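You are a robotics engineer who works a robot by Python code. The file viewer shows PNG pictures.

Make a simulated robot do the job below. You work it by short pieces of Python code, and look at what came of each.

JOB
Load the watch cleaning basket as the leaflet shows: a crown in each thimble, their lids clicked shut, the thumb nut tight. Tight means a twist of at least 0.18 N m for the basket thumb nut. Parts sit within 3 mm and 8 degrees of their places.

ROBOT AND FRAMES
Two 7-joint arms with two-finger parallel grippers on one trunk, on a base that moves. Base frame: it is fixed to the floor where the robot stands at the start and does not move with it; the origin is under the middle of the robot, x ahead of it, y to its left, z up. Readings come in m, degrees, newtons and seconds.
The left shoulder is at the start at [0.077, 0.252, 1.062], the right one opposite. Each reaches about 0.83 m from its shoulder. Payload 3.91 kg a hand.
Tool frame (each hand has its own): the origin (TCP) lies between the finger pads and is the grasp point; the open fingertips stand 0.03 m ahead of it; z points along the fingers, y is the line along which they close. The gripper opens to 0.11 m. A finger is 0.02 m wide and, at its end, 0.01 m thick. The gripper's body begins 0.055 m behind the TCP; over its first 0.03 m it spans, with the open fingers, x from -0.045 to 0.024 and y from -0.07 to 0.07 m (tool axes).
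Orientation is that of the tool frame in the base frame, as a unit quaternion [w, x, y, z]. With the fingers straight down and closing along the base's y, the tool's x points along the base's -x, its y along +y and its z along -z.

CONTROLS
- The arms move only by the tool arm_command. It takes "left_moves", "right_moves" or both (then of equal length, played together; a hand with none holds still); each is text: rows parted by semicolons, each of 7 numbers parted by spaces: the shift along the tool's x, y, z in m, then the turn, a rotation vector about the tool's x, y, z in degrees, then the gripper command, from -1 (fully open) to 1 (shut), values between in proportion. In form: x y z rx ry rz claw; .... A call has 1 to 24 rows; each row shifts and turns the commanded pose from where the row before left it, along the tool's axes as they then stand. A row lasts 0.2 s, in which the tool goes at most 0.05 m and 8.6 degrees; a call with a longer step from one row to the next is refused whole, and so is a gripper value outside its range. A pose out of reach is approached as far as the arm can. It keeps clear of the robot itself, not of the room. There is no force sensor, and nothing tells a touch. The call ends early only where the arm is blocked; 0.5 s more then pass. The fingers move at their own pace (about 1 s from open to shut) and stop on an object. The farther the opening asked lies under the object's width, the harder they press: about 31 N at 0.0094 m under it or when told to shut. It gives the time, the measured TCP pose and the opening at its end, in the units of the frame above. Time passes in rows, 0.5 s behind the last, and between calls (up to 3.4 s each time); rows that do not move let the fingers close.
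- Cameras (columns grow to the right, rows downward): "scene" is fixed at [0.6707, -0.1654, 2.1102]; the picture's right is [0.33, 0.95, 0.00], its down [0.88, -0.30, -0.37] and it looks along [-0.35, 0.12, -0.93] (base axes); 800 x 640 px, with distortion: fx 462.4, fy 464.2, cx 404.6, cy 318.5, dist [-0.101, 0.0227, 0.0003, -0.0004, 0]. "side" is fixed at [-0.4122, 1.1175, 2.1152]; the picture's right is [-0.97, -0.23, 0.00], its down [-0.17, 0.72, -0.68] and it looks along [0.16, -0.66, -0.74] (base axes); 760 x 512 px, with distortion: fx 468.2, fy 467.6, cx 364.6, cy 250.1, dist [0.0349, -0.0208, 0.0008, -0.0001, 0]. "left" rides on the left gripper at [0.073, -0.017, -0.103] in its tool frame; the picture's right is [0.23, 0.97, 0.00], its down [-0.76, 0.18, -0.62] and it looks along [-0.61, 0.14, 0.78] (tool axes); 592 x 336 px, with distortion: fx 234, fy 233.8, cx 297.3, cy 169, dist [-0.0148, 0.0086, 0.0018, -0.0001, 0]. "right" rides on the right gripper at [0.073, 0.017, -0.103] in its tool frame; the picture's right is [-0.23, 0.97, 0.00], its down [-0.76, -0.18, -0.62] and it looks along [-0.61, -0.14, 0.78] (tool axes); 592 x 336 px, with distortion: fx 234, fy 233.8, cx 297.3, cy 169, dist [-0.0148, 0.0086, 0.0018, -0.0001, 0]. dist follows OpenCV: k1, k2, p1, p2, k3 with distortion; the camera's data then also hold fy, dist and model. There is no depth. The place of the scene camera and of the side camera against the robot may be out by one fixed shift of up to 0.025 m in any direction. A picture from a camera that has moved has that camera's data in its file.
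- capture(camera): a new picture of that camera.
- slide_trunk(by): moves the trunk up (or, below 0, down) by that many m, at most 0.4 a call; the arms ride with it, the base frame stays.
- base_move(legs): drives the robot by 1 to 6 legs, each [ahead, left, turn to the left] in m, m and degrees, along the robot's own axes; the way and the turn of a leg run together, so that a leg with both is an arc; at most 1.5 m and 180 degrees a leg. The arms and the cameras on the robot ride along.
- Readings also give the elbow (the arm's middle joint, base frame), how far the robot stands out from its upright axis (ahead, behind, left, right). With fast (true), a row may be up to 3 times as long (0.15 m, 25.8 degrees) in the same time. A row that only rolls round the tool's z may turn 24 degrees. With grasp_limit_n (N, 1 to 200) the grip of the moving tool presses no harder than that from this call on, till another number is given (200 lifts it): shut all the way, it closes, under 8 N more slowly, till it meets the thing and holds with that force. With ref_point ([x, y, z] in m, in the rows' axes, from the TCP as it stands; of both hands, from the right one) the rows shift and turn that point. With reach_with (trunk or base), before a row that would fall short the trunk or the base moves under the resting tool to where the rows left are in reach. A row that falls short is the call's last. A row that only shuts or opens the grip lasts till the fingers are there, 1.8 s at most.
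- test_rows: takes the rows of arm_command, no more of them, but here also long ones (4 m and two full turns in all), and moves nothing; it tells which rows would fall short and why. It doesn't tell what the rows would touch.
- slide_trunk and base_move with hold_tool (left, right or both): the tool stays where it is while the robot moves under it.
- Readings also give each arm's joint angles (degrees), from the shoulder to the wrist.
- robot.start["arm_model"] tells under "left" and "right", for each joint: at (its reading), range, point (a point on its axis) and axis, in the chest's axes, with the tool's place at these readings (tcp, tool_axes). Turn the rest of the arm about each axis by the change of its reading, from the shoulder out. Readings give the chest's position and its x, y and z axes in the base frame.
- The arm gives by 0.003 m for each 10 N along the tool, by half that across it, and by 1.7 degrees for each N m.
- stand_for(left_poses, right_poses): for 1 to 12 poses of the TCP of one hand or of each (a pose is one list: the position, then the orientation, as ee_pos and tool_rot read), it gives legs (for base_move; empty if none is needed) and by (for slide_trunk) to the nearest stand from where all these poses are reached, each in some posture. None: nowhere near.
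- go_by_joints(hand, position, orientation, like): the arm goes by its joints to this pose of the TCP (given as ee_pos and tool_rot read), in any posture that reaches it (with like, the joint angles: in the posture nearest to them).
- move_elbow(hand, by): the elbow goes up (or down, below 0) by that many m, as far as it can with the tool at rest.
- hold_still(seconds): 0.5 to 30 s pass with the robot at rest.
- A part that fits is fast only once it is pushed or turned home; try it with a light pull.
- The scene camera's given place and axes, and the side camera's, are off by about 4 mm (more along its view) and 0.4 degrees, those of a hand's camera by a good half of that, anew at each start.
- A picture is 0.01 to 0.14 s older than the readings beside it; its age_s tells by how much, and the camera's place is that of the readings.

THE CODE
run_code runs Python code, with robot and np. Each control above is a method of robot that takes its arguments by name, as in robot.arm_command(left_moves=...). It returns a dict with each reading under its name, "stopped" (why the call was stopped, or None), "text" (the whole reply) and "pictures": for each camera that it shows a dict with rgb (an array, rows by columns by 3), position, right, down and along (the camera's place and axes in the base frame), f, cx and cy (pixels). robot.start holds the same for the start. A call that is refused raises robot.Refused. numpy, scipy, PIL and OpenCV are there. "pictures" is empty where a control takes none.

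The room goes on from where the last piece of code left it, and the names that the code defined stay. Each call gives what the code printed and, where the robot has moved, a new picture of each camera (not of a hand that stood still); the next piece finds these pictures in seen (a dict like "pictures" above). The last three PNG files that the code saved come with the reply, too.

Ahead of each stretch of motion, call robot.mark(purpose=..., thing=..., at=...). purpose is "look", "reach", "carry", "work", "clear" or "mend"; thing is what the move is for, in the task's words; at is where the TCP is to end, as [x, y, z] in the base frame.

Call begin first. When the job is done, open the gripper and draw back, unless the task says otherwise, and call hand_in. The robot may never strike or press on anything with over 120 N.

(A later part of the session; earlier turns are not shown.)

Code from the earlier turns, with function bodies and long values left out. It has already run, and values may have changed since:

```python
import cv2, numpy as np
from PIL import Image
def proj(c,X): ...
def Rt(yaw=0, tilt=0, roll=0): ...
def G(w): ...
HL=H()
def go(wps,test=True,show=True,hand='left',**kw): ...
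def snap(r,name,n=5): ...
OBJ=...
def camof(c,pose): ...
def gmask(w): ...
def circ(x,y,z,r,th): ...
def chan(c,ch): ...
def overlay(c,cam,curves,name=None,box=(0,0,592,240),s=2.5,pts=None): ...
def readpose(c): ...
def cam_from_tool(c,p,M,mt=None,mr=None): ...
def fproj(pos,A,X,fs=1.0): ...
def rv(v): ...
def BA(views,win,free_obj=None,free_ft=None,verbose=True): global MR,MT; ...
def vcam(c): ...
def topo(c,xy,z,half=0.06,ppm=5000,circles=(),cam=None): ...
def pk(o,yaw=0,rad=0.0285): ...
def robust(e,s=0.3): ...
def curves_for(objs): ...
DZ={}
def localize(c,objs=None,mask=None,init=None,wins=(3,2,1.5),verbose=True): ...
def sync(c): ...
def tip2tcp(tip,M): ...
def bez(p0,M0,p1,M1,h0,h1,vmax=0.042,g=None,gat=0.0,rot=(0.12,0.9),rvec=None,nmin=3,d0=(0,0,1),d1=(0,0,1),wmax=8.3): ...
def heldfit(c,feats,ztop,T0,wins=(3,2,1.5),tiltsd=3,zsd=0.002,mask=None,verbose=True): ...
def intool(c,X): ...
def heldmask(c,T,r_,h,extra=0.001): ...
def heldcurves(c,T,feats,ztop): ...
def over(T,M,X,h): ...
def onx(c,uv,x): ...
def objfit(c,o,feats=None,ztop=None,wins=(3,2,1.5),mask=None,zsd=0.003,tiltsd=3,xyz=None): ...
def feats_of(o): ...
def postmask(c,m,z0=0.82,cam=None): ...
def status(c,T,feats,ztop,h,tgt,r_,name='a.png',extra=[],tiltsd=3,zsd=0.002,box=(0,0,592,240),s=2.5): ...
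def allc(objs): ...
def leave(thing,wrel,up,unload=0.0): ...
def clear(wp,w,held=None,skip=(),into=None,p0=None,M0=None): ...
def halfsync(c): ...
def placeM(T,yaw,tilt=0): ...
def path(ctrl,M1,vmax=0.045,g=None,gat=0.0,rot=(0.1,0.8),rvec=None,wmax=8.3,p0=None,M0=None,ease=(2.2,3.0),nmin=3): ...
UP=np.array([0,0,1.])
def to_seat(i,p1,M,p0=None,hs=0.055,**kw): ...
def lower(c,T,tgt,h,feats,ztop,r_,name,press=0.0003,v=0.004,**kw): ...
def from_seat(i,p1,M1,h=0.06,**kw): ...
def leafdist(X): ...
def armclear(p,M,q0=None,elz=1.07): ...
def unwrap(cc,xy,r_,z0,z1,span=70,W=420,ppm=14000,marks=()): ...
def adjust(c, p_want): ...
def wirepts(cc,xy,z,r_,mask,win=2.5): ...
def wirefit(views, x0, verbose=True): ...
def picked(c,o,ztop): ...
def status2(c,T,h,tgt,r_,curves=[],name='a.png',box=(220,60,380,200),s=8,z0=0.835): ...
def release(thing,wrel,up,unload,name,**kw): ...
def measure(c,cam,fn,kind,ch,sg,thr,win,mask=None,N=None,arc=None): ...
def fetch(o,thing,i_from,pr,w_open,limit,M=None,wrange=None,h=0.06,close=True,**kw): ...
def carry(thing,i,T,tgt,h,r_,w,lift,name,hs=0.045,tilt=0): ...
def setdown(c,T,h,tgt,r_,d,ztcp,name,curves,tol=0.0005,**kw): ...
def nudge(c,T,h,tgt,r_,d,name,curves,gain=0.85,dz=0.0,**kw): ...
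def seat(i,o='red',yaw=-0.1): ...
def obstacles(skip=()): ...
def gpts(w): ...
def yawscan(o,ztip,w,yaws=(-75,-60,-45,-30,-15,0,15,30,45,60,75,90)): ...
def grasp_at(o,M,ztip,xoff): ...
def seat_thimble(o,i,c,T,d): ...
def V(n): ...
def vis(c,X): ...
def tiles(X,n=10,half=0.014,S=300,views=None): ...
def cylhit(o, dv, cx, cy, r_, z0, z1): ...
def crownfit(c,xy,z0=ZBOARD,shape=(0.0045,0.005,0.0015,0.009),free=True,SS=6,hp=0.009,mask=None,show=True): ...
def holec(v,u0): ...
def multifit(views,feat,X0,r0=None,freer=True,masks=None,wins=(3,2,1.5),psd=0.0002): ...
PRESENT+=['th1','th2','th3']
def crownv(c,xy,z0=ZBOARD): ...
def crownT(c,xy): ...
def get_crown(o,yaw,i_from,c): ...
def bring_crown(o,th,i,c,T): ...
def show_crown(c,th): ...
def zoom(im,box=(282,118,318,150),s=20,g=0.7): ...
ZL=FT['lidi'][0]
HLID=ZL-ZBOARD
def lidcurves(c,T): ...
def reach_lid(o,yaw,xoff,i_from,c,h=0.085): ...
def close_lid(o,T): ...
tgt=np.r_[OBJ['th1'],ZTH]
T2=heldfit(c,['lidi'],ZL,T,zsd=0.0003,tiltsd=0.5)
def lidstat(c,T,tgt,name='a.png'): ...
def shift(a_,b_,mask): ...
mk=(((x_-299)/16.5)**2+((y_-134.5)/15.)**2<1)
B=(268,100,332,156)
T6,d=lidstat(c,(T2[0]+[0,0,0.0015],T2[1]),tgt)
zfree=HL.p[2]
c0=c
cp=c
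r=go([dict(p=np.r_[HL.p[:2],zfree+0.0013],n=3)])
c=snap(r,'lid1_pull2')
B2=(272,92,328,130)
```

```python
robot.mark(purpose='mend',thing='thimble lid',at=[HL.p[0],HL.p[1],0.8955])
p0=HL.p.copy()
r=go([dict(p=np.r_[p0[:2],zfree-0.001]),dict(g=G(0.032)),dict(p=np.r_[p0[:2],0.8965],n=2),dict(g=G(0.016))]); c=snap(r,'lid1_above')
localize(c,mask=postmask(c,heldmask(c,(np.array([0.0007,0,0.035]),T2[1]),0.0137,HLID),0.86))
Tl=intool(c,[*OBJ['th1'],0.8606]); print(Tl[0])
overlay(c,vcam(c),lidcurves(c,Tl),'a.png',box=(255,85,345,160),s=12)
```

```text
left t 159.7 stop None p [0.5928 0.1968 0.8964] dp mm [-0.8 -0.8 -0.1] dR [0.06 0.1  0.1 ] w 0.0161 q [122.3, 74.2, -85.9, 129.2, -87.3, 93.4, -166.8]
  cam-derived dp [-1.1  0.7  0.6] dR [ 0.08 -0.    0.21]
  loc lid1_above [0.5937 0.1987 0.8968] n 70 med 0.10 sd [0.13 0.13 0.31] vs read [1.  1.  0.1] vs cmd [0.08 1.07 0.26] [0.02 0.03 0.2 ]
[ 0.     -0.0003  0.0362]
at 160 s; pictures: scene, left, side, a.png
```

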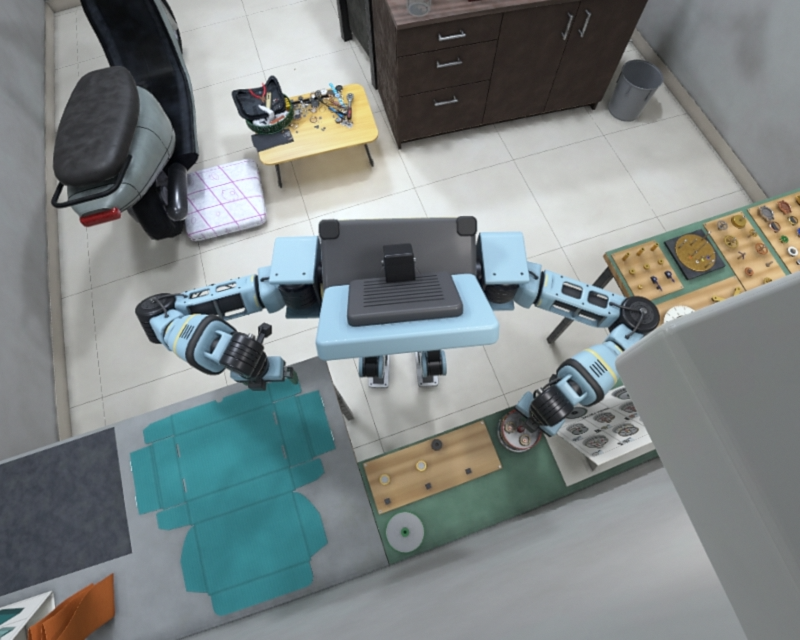

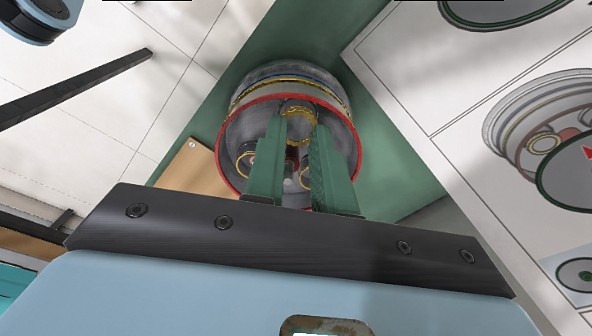

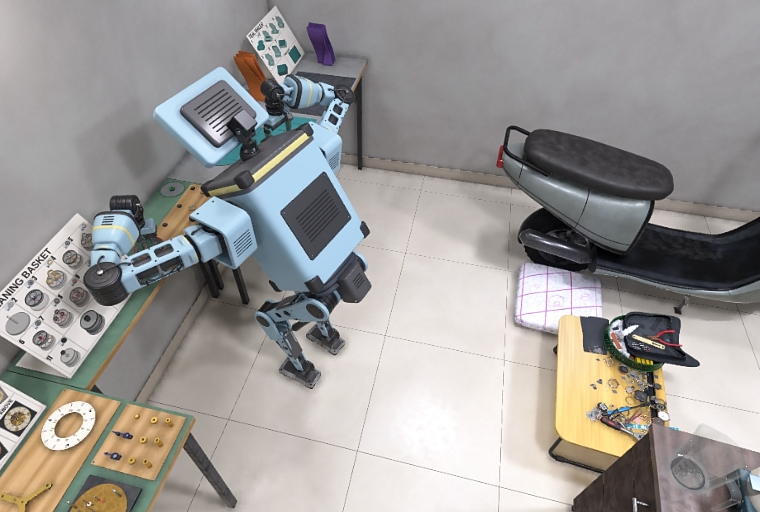

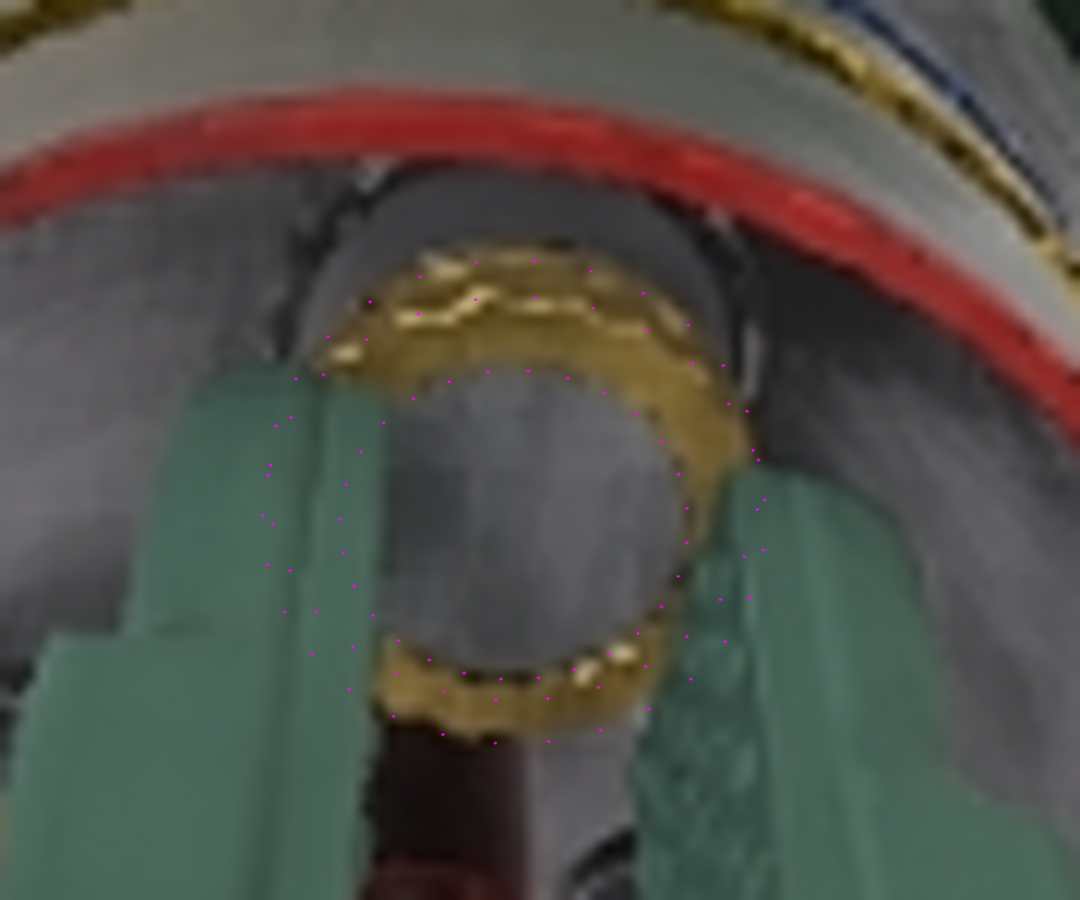

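```python
robot.mark(purpose='work',thing='thimble lid',at=[HL.p[0],HL.p[1],0.891])
ca=c
r=go([dict(p=np.r_[HL.p[:2],0.8822],n=4)]); c=snap(r,'lid1_top')
localize(c,mask=postmask(c,heldmask(c,(np.array([0.0007,0,0.033]),T2[1]),0.0137,HLID),0.86))
Tl=intool(c,[*OBJ['th1'],c['tp'][2]-0.0328]); print(Tl[0])
overlay(c,vcam(c),lidcurves(c,Tl),'a.png',box=(255,85,345,160),s=12)
```

```text
left t 160.8 stop None p [0.5925 0.1971 0.8926] dp mm [-1.1 -0.5 10.4] dR [ 0.13 -0.47 -0.  ] w 0.0161 q [121.4, 74.2, -86.0, 129.3, -88.4, 92.7, -166.8]
  cam-derived dp [-1.5 -1.1 10.6] dR [ 0.12 -0.41  0.17]
  loc lid1_top [0.5935 0.198  0.8925] n 67 med 0.17 sd [0.13 0.12 0.31] vs read [ 0.8  1.1 -0.3] vs cmd [-0.14  0.41 10.3 ] [ 0.06 -0.43  0.14]
[ 0.0006 -0.0001  0.0328]
at 161 s; pictures: scene, left, side, a.png
```

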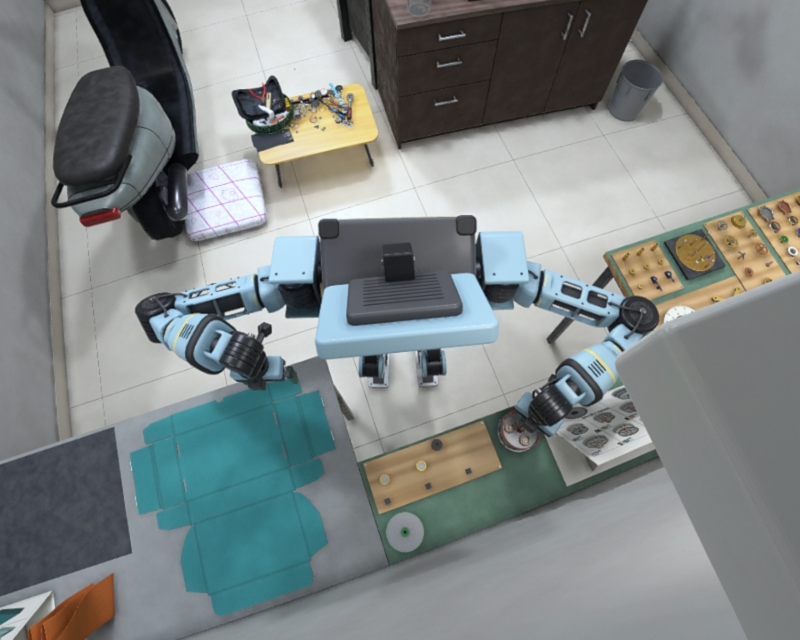

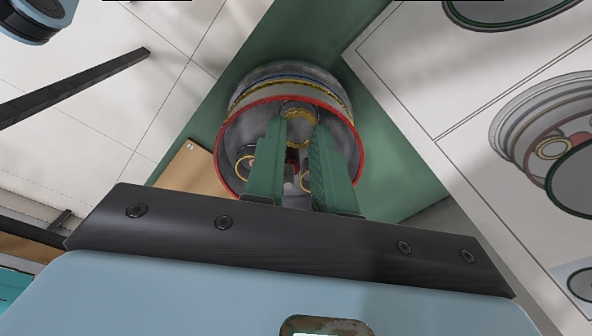

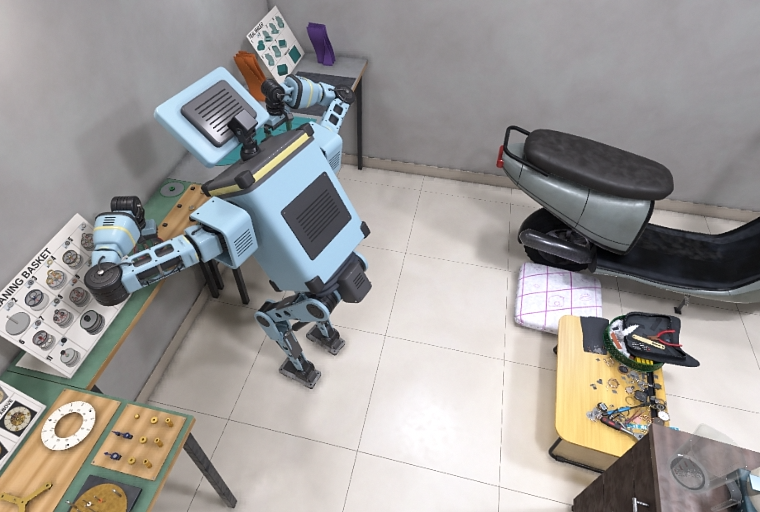

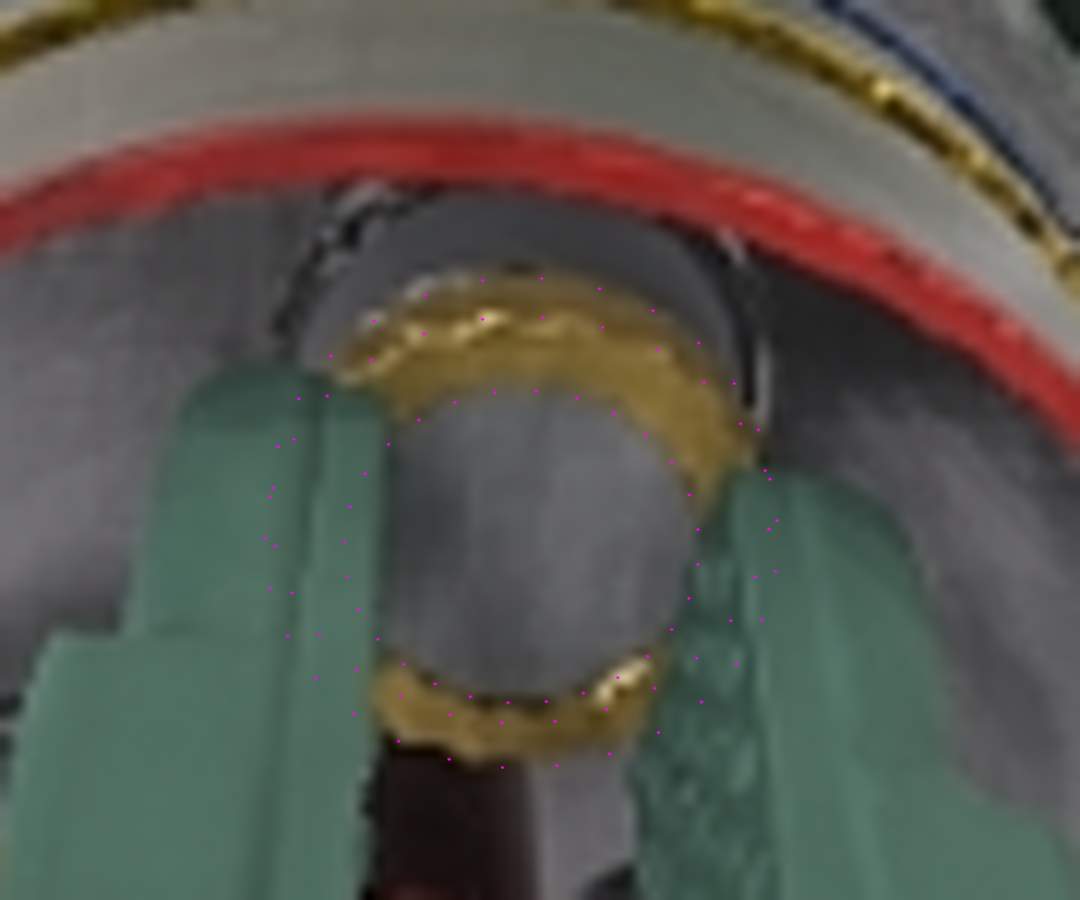

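```python
r=go([dict(p=np.r_[HL.p[:2],0.8955],n=2),dict(g=G(0.033))]); c=snap(r,'lid1_off')
localize(c,mask=postmask(c,heldmask(c,(np.array([0.0007,0,0.035]),T2[1]),0.0137,HLID),0.86))
def lidworld(v,xy,z=0.860,mask=None):
    Tf=heldfit(v,['lidi'],ZL,intool(v,[*xy,z]),zsd=0.00005,tiltsd=0.2,verbose=False,mask=mask); return v['tp']+v['tM']@Tf[0]
for n in ['lid1_down','lid1_press','lid1_down2','lid1_free','lid1_regrip','lid1_press2','lid1_above','lid1_top','lid1_off']:
    v=V(n); X=lidworld(v,OBJ['th1']); print(n,'lid centre if at z=0.860, in tool x/y (mm)',(Rt(-60,0).T@(X-[*OBJ['th1'],0.86])*1e3).round(2))
def rect(v,xy,z=0.8548): return topo(v,xy,z,half=0.022,ppm=11000)
Image.fromarray((255*(np.vstack([np.hstack([rect(V(n),OBJ['th1']) for n in row]) for row in (['lid1_free','lid1_regrip','lid1_press2'],['lid1_above','lid1_top','lid1_off'])])/255.)**0.7).astype(np.uint8)).save('a.png')
```

```text
left t 161.7 stop None p [0.5926 0.1968 0.8934] dp mm [-1.  -0.8 -2.1] dR [-0.14  0.21 -0.  ] w 0.0333 q [121.5, 74.2, -85.4, 129.2, -87.4, 93.2, -167.0]
  cam-derived dp [ 0.3  0.1 -0.5] dR [-0.14  0.12  0.11]
  loc lid1_off [0.5938 0.1981 0.8948] n 74 med 0.12 sd [0.14 0.13 0.29] vs read [0.6 1.  0.6] vs cmd [ 0.11  0.52 -0.71] [-0.22  0.17  0.1 ]
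lid1_down lid centre if at z=0.860, in tool x/y (mm) [-0.23  0.05 -0.  ]
lid1_press lid centre if at z=0.860, in tool x/y (mm) [-0.1  -0.03 -0.  ]
lid1_down2 lid centre if at z=0.860, in tool x/y (mm) [-0.18  0.15 -0.  ]
lid1_free lid centre if at z=0.860, in tool x/y (mm) [-0.08  0.69 -0.01]
lid1_regrip lid centre if at z=0.860, in tool x/y (mm) [-0.35  0.08 -0.01]
lid1_press2 lid centre if at z=0.860, in tool x/y (mm) [ 0.54 -0.29 -0.  ]
lid1_above lid centre if at z=0.860, in tool x/y (mm) [-0.08  0.05 -0.  ]
lid1_top lid centre if at z=0.860, in tool x/y (mm) [ 0.37 -0.17 -0.  ]
lid1_off lid centre if at z=0.860, in tool x/y (mm) [ 0.12 -0.09 -0.  ]
Traceback (most recent call last):
  File "code109", line 8, in <module>
    Image.fromarray((255*(np.vstack([np.hstack([rect(V(n),OBJ['th1']) for n in row]) for row in (['lid1_free','lid1_regrip','lid1_press2'],['lid1_above','lid1_top','lid1_off'])])/255.)**0.7).astype(np.uint8)).save('a.png')
                                                ~~~~^^^^^^^^^^^^^^^^^
  File "code109", line 7, in rect
    def rect(v,xy,z=0.8548): return topo(v,xy,z,half=0.022,ppm=11000)
                                    ~~~~^^^^^^^^^^^^^^^^^^^^^^^^^^^^^
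  File "code17", line 6, in topo
    im=top(cam,xy[0]-half,xy[0]+half,xy[1]-half,xy[1]+half,z,ppm,grid=0)
  File "code4", line 5, in top
    im=rect(c,np.array([x1,y1,z]),np.array([0,y0-y1,0]),np.array([x0-x1,0,0]),W,H,img).copy()
       ~~~~^^^^^^^^^^^^^^^^^^^^^^^^^^^^^^^^^^^^^^^^^^^^^^^^^^^^^^^^^^^^^^^^^^^^^^^^^^^
TypeError: rect() takes from 2 to 3 positional arguments but 7 were given
at 162 s; pictures: scene, left, side
```

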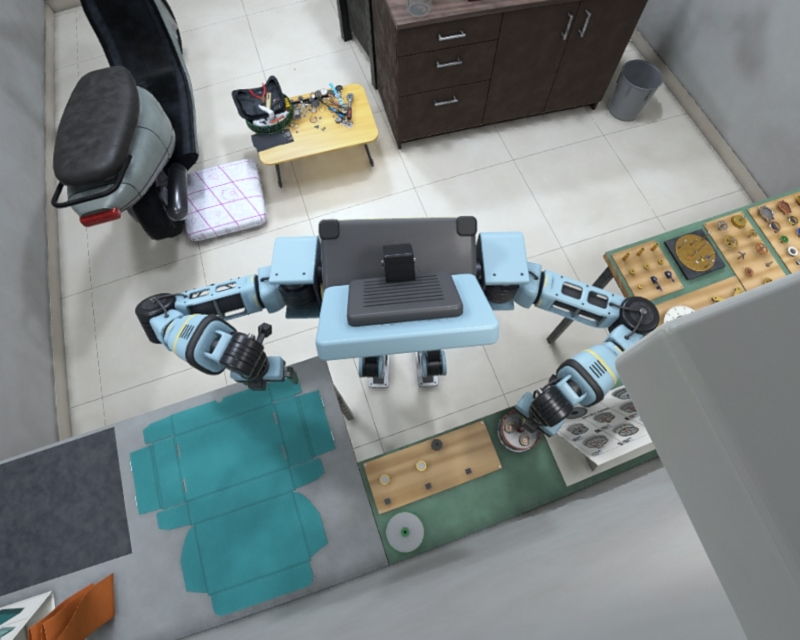

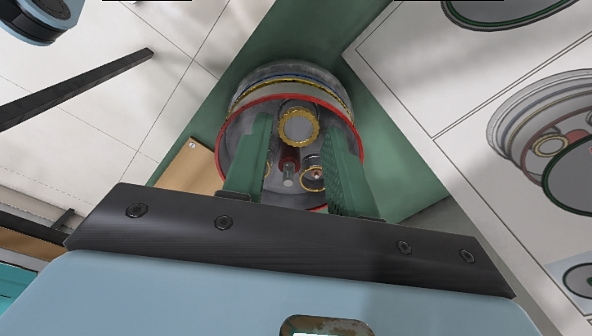

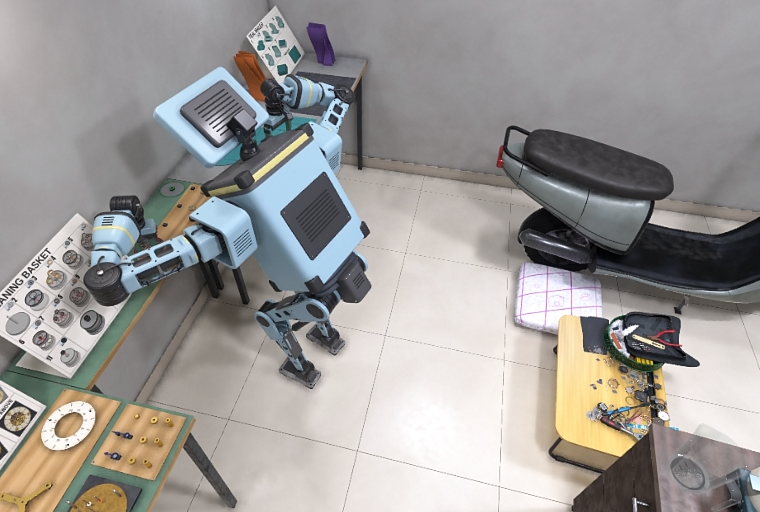

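```python
def rect(c,o,du,dv,W,H,img=None):
    i,j=np.meshgrid((np.arange(W)+.5)/W,(np.arange(H)+.5)/H); X=o+i[...,None]*du+j[...,None]*dv
    uv=proj(c,X.reshape(-1,3)).astype(np.float32)
    return cv2.remap(c['rgb'] if img is None else img,uv[:,0].reshape(H,W),uv[:,1].reshape(H,W),cv2.INTER_CUBIC)
def lidview(v,xy,yaw,z=0.8548):
    M=Rt(yaw,0); cam=dict(vcam(v)); o=np.r_[xy,z]+M[:,0]*0.026-M[:,1]*0.018
    im=rect(cam,o,M[:,1]*0.036,-M[:,0]*0.036,480,480,v['rgb']).copy(); cv2.putText(im,v['name'],(5,470),0,0.6,(255,255,255),1); return im
Image.fromarray((255*(np.vstack([np.hstack([lidview(V(n),OBJ['th1'],-60) for n in row]) for row in (['lid1_free','lid1_regrip','lid1_press2'],['lid1_above','lid1_top','lid1_off'])])/255.)**0.7).astype(np.uint8)).save('a.png')
```

```text
at 162 s; pictures: a.png
```

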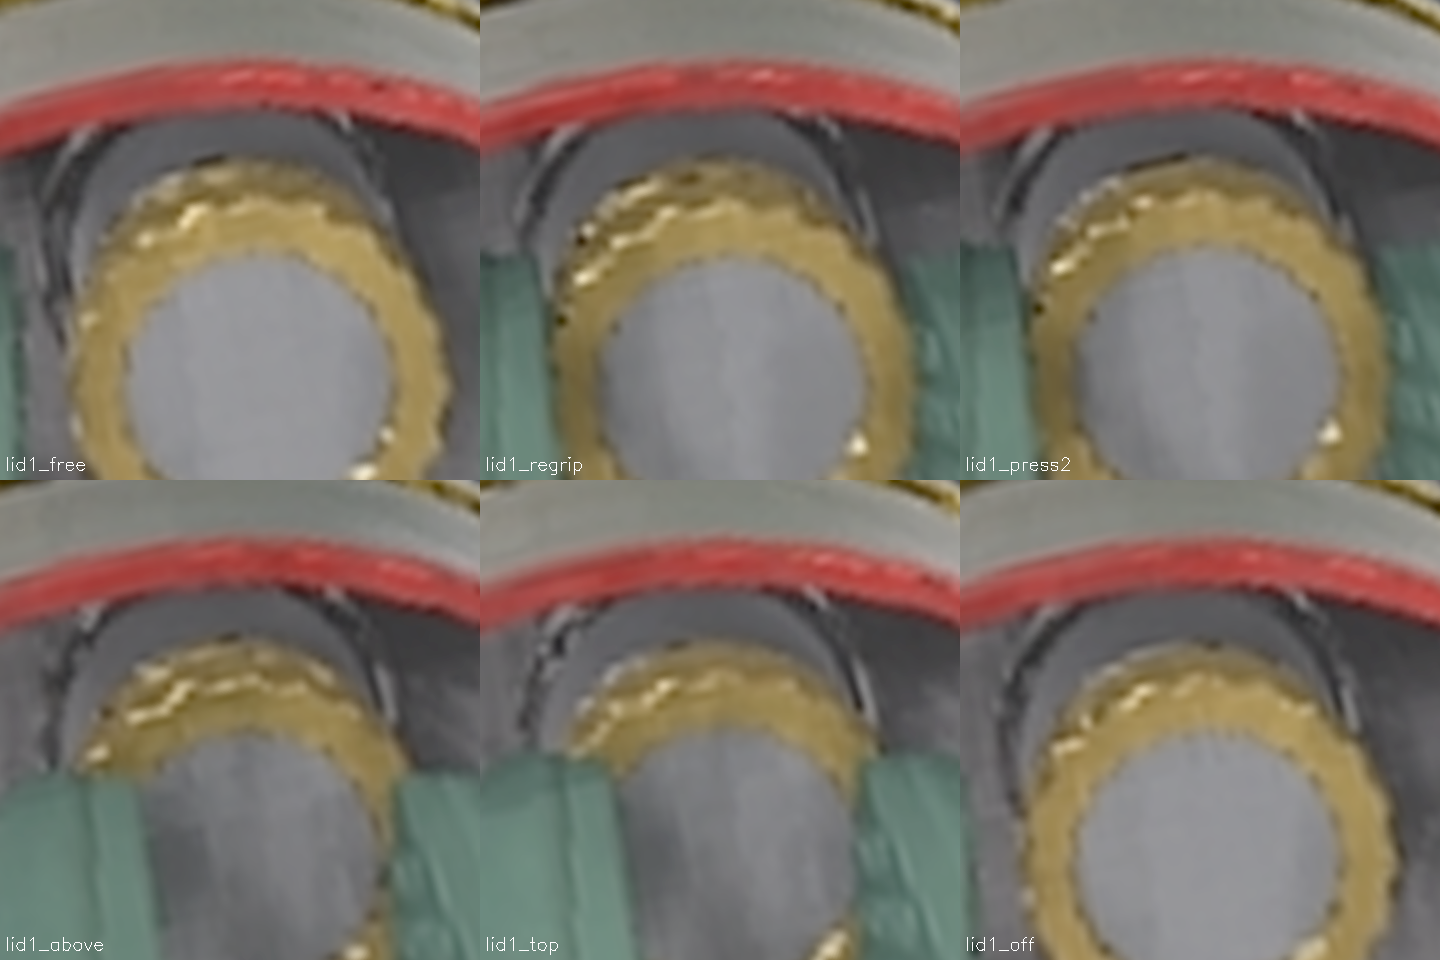

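```python
robot.mark(purpose='work',thing='thimble lid',at=[HL.p[0],HL.p[1],0.8915])
r=go([dict(p=np.r_[HL.p[:2],0.8886],n=2),dict(g=1)],grasp_limit_n=12); cg=snap(r,'lid1_g3'); localize(cg,mask=postmask(cg,heldmask(cg,T2,0.0137,HLID),0.86))
assert 0.0245<r['left_width']<0.028
r=go([dict(p=HL.p+UP*0.003,n=1)]); c=snap(r,'lid1_pull3'); localize(c,mask=postmask(c,heldmask(c,T2,0.0137,HLID),0.86))
Image.fromarray(np.vstack([zoom(cg['rgb'],B2,16,0.6),zoom(c['rgb'],B2,16,0.6)])).save('b.png')
```

```text
left t 163.1 stop None p [0.5929 0.1971 0.8881] dp mm [-0.7 -0.5 -0.5] dR [-0.04  0.16 -0.  ] w 0.0256 q [120.7, 74.2, -85.8, 129.2, -88.3, 92.5, -167.0]
  cam-derived dp [ 0.5  1.3 -0.6] dR [-0.1   0.15  0.09]
  loc lid1_g3 [0.594  0.1982 0.8884] n 69 med 0.19 sd [0.13 0.13 0.3 ] vs read [0.6 0.3 0.4] vs cmd [ 0.34  0.65 -0.16] [-0.16  0.15  0.08]
left t 163.7 stop None p [0.5923 0.1964 0.8898] dp mm [-1.3 -1.2 -1.8] dR [-0.04  0.16 -0.  ] w 0.0256 q [120.9, 74.2, -85.5, 129.2, -88.0, 92.8, -167.0]
  cam-derived dp [ 0.5  0.  -0.5] dR [0.02 0.06 0.06]
  loc lid1_pull3 [0.594  0.1982 0.8909] n 72 med 0.10 sd [0.12 0.13 0.3 ] vs read [0.8 1.2 0.5] vs cmd [ 0.31  0.66 -0.74] [-0.08  0.11  0.08]
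at 164 s; pictures: scene, left, side, b.png
```

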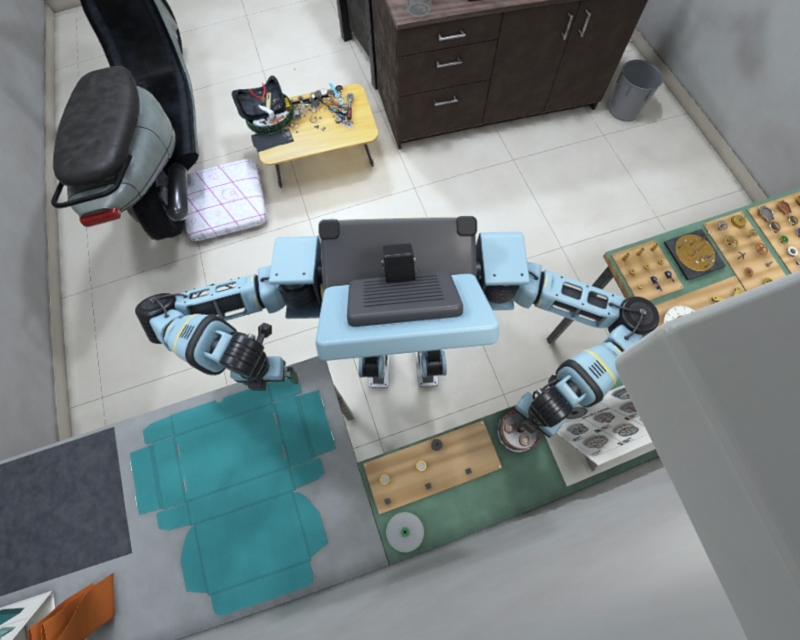

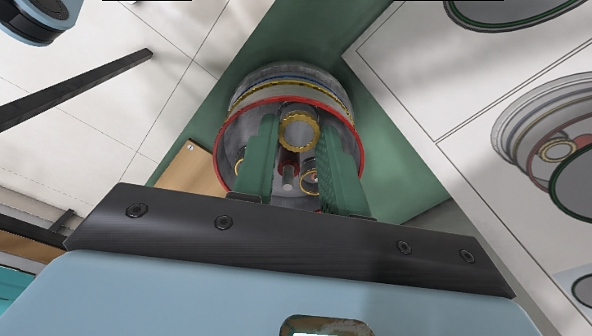

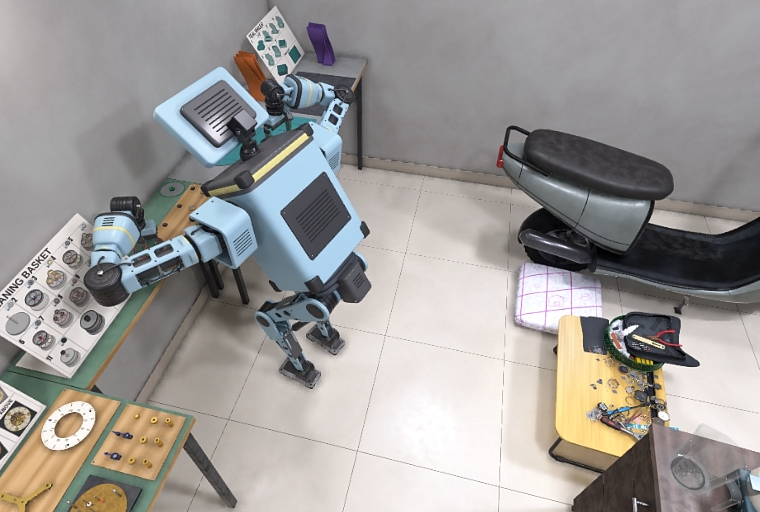

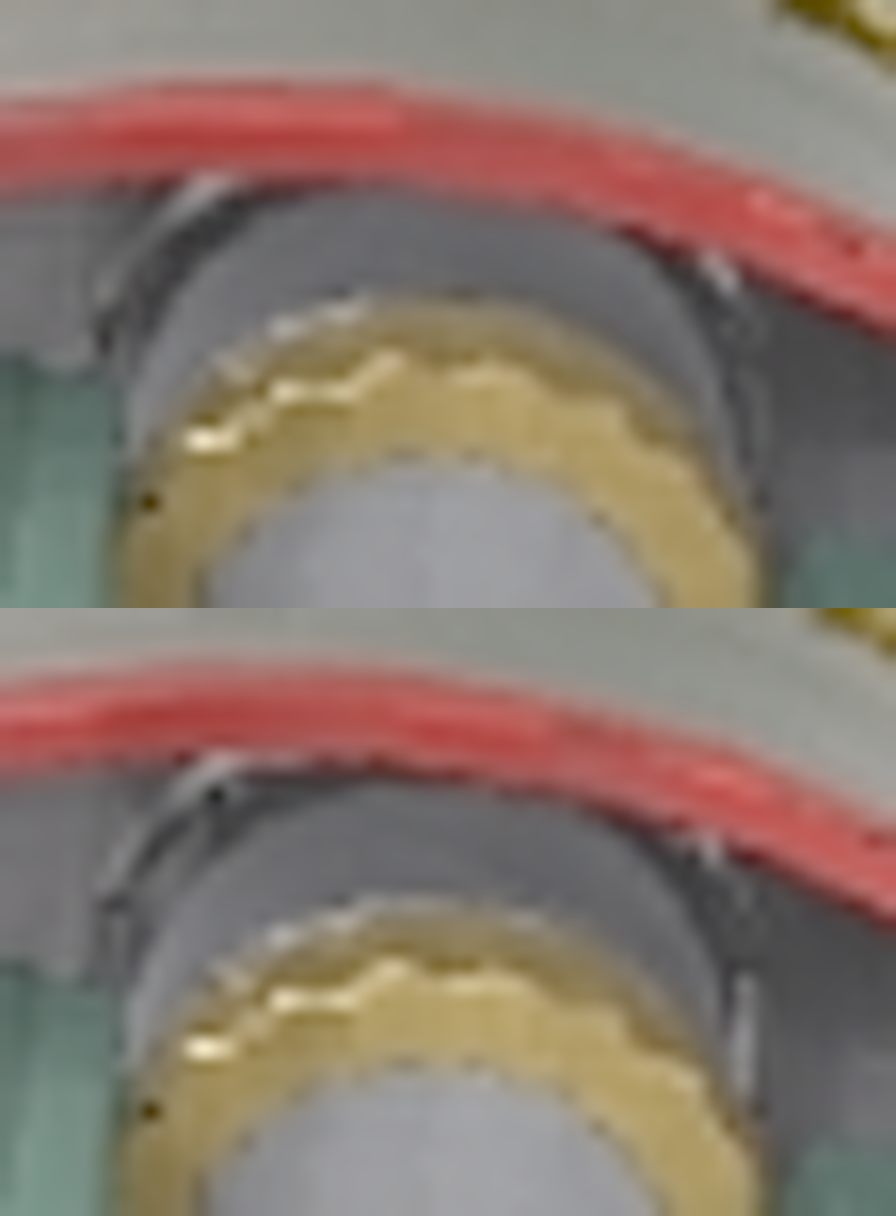

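```python
r=go([dict(p=HL.p+[-0.0006,0.0003,-0.0035],n=2)]); cd=snap(r,'lid1_set'); localize(cd,mask=postmask(cd,heldmask(cd,T2,0.0137,HLID),0.86))
PRESENT.remove('th1')
r,c=release('thimble lid',0.034,0.022,0,'lid1_left')
ZLT=0.8597
X=lidworld(c,OBJ['th1'],ZLT,mask=c['_pm']); print(X,(X[:2]-seat(1))*1e3); OBJ['lid1']=list(X[:2]); DZ['lid1']=ZLT-ZL
overlay(c,vcam(c),allc(['lid1','red']),'a.png',box=(235,60,365,190),s=8)
```

```text
left t 164.2 stop None p [0.5922 0.1961 0.8881] dp mm [-0.8 -1.8  0. ] dR [-0.1   0.06  0.1 ] w 0.0256 q [120.5, 74.3, -85.7, 129.3, -88.4, 92.5, -167.0]
  cam-derived dp [0.5 0.7 0.9] dR [-0.1   0.12  0.05]
  loc lid1_set [0.5933 0.1985 0.8884] n 68 med 0.11 sd [0.13 0.13 0.31] vs read [ 0.5  1.2 -0.1] vs cmd [0.23 0.63 0.33] [-0.15  0.11  0.13]
  cam-derived dp [-1.8  1.1  0.1] dR [-0.13  0.06  0.12]
  loc lid1_left [0.5924 0.1987 0.9095] n 104 med 0.18 sd [0.14 0.14 0.27] vs read [0.8 0.8 0.1] vs cmd [-0.65  0.87 -0.56] [-0.14  0.06  0.15]
[0.5929 0.1991 0.8597] [ 0.1489 -0.1965]
at 166 s; pictures: scene, left, side, a.png
```

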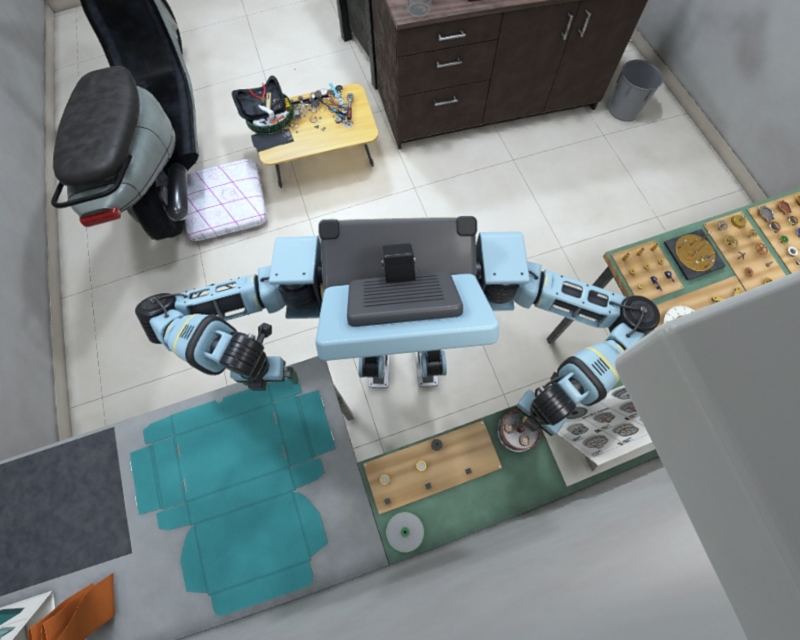

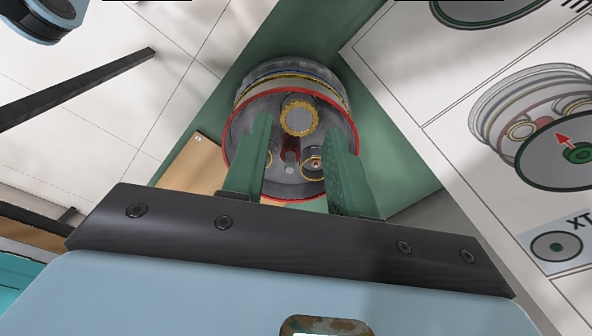

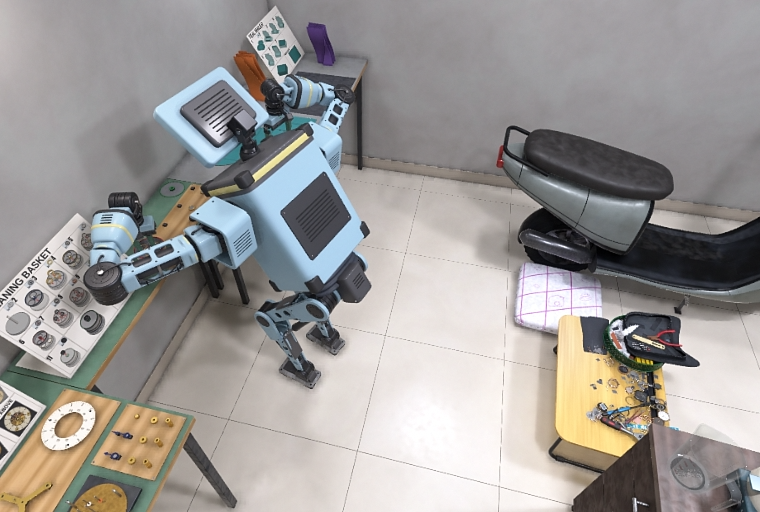

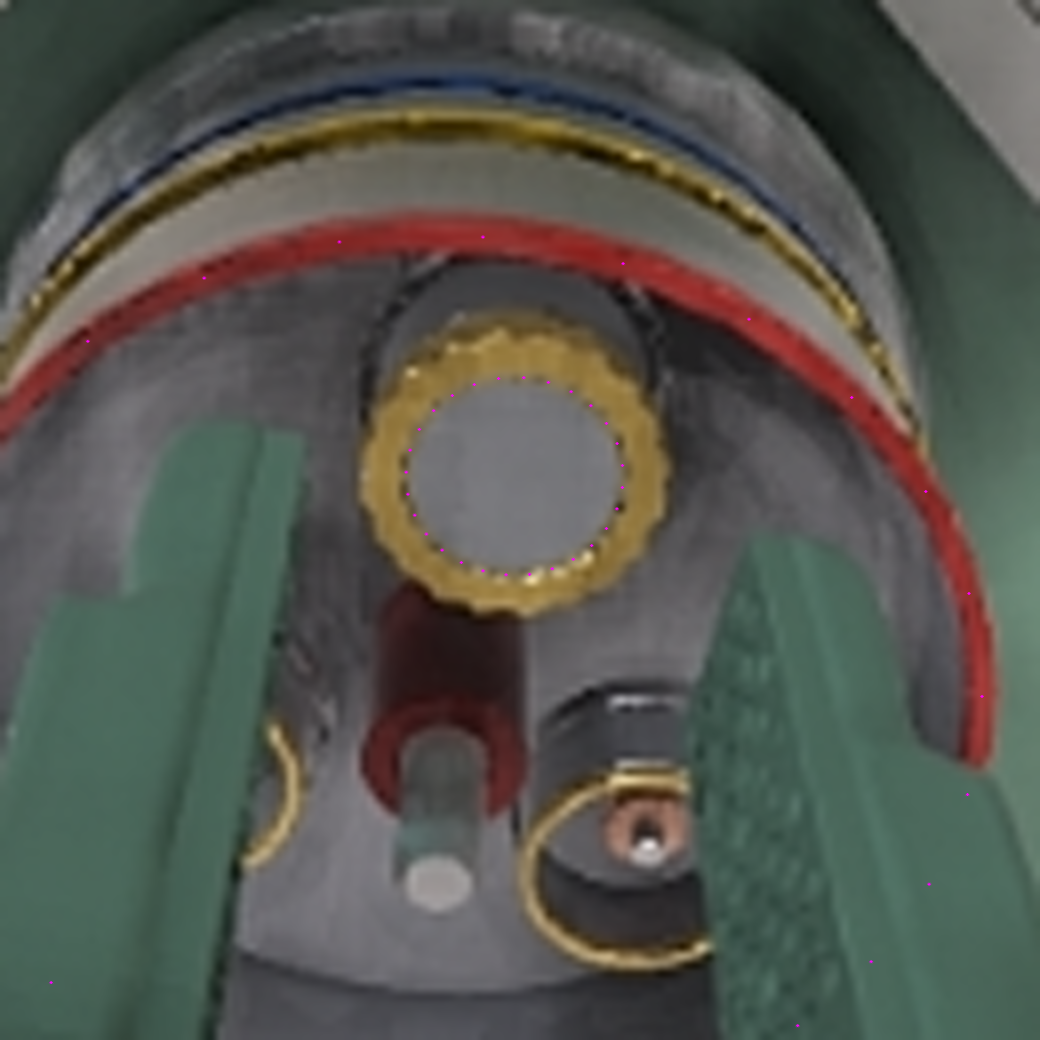

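```python
PRESENT.append('lid1')
def reach_lid(o,yaw,xoff,i_from,c,h=0.085):
    halfsync(c); M=Rt(yaw,0); pr=grasp_at(o,M,0.8098,xoff)
    r,v=fetch(o,'thimble lid',i_from,pr,0.038,22,M=M,h=h,close=False)
    T=heldfit(v,['lidi'],ZL,intool(v,[*OBJ[o],ZL]),zsd=0.0003,tiltsd=0.3)
    overlay(v,vcam(v),allc(PRESENT)+lidcurves(v,T),'b.png'); return r,v,T
r,c,T=reach_lid('lid2',0,-0.0015,1,c)
```

```text
clear {'stack': np.float64(12.8), 'post': np.float64(21.8), 'nut': np.float64(23.8), 'leaf': np.float64(28.5), 'ped1': np.float64(41.6)}
left t 168.6 stop None p [ 0.6006 -0.1056  0.8396] dp mm [-0.9 -1.1 -0.2] dR [ 0.23  0.11 -0.11] w 0.0375 q [122.4, 19.6, -95.2, 96.9, -90.4, 85.0, -84.9]
  cam-derived dp [-0.8 -0.5  1.3] dR [ 0.23  0.22 -0.21]
  loc lid2_grip [ 0.6013 -0.1053  0.8397] n 61 med 0.19 sd [0.3  0.28 0.45] vs read [ 0.8 -0.1 -0.6] vs cmd [-0.17 -0.74 -0.12] [ 0.28  0.17 -0.18]
  held [-1.9395  0.9605 29.9433] shift [0.19 0.35 0.11] tilt [-0.04  0.02] n 41 med 0.10 sd [0.18 0.09 0.28 0.51 0.5 ]
at 169 s; pictures: scene, left, side, b.png
```

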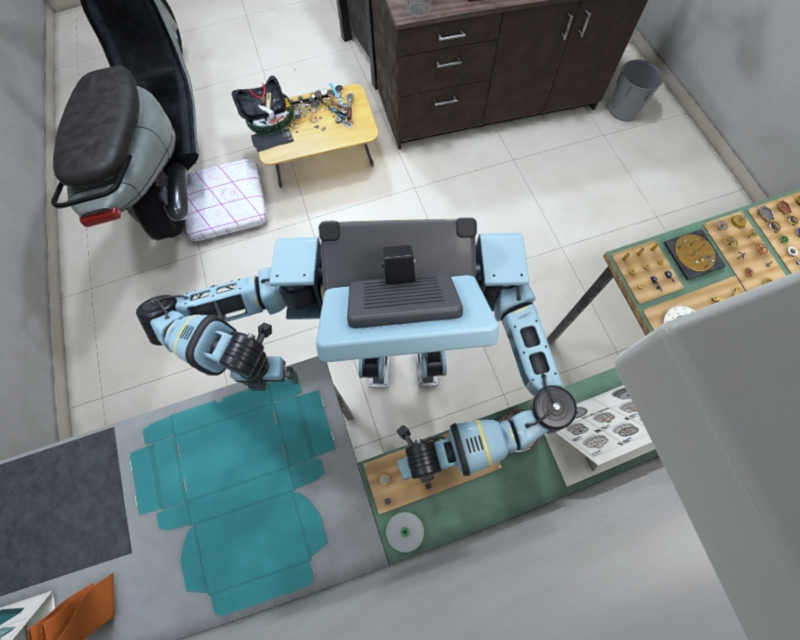

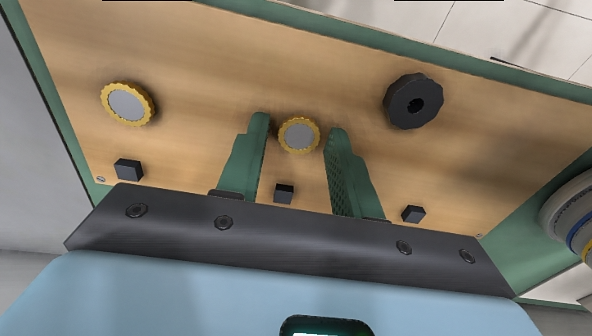

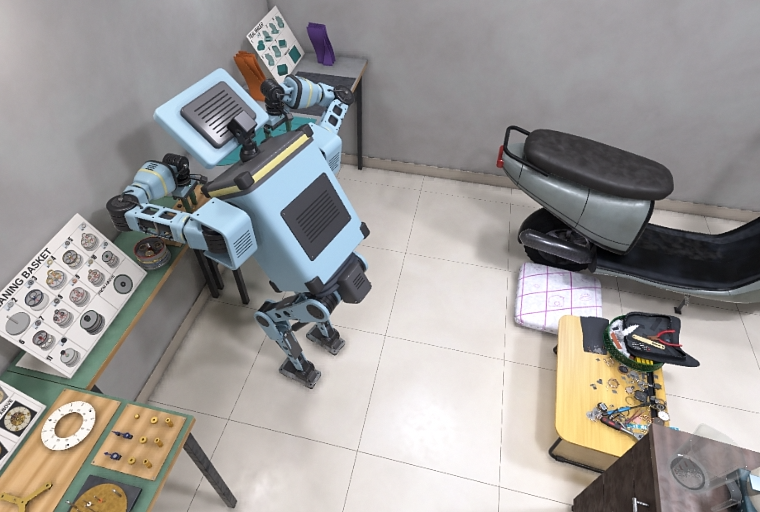

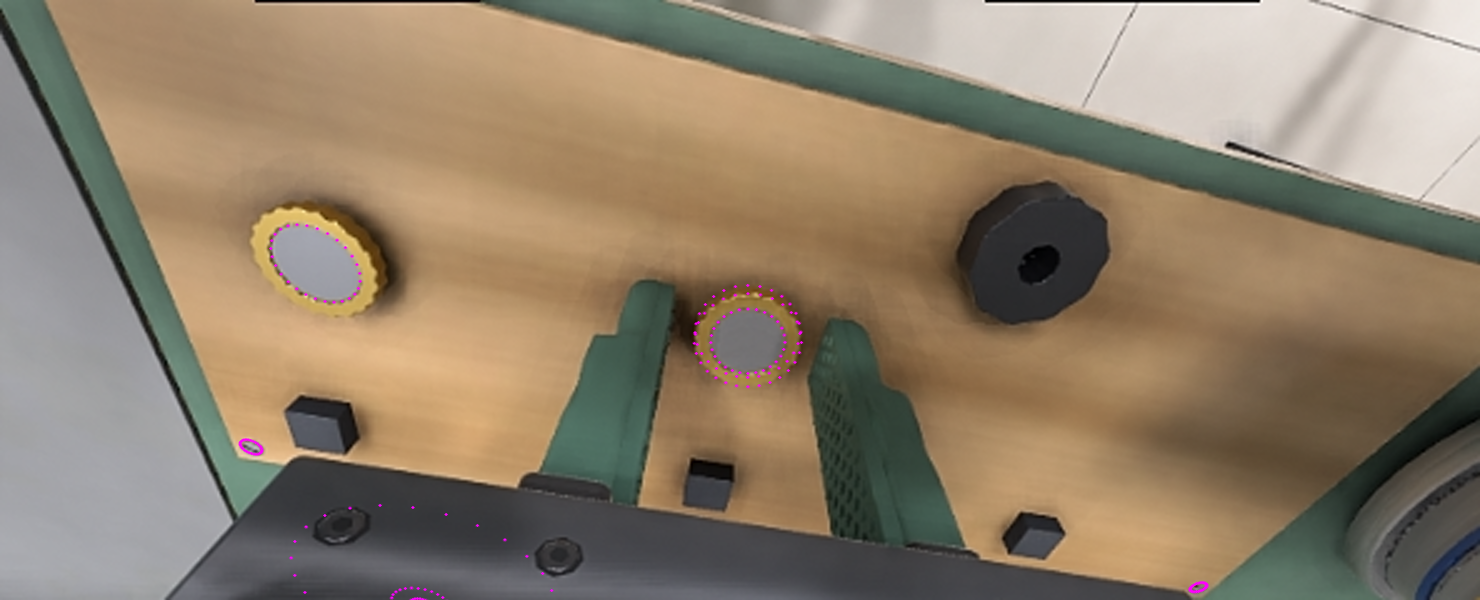

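```python
def close_lid(o,T,lim=18):
    r=go([dict(p=HL.p-UP*np.clip(T[0][2]-0.0297,-0.001,0.002),g=G(0.032)),dict(g=1)],grasp_limit_n=lim); c=snap(r,o+'_shut'); localize(c)
    T=heldfit(c,['lidi'],ZL,picked(c,o,ZL),zsd=0.0003,tiltsd=3); overlay(c,vcam(c),lidcurves(c,T),'b.png',box=(240,80,360,170),s=8); return r,c,T
r,c,T=close_lid('lid2',T)
```

```text
left t 169.4 stop None p [ 0.5995 -0.1055  0.8379] dp mm [-2.  -1.  -1.7] dR [ 0.23  0.11 -0.11] w 0.0254 q [122.3, 19.6, -95.3, 96.9, -90.5, 85.0, -84.9]
  cam-derived dp [-0.8 -1.4 -0.2] dR [ 0.27  0.21 -0.13]
  loc lid2_shut [ 0.6014 -0.1054  0.8384] n 61 med 0.19 sd [0.29 0.27 0.44] vs read [ 1.4  0.2 -0.2] vs cmd [-0.1  -0.81 -1.14] [ 0.27  0.13 -0.11]
  held [-1.8072 -0.0354 28.7173] shift [ 0.14 -0.04  0.06] tilt [-1.14  1.13] n 42 med 0.10 sd [0.18 0.09 0.29 2.53 1.85]
at 169 s; pictures: scene, left, side, b.png
```

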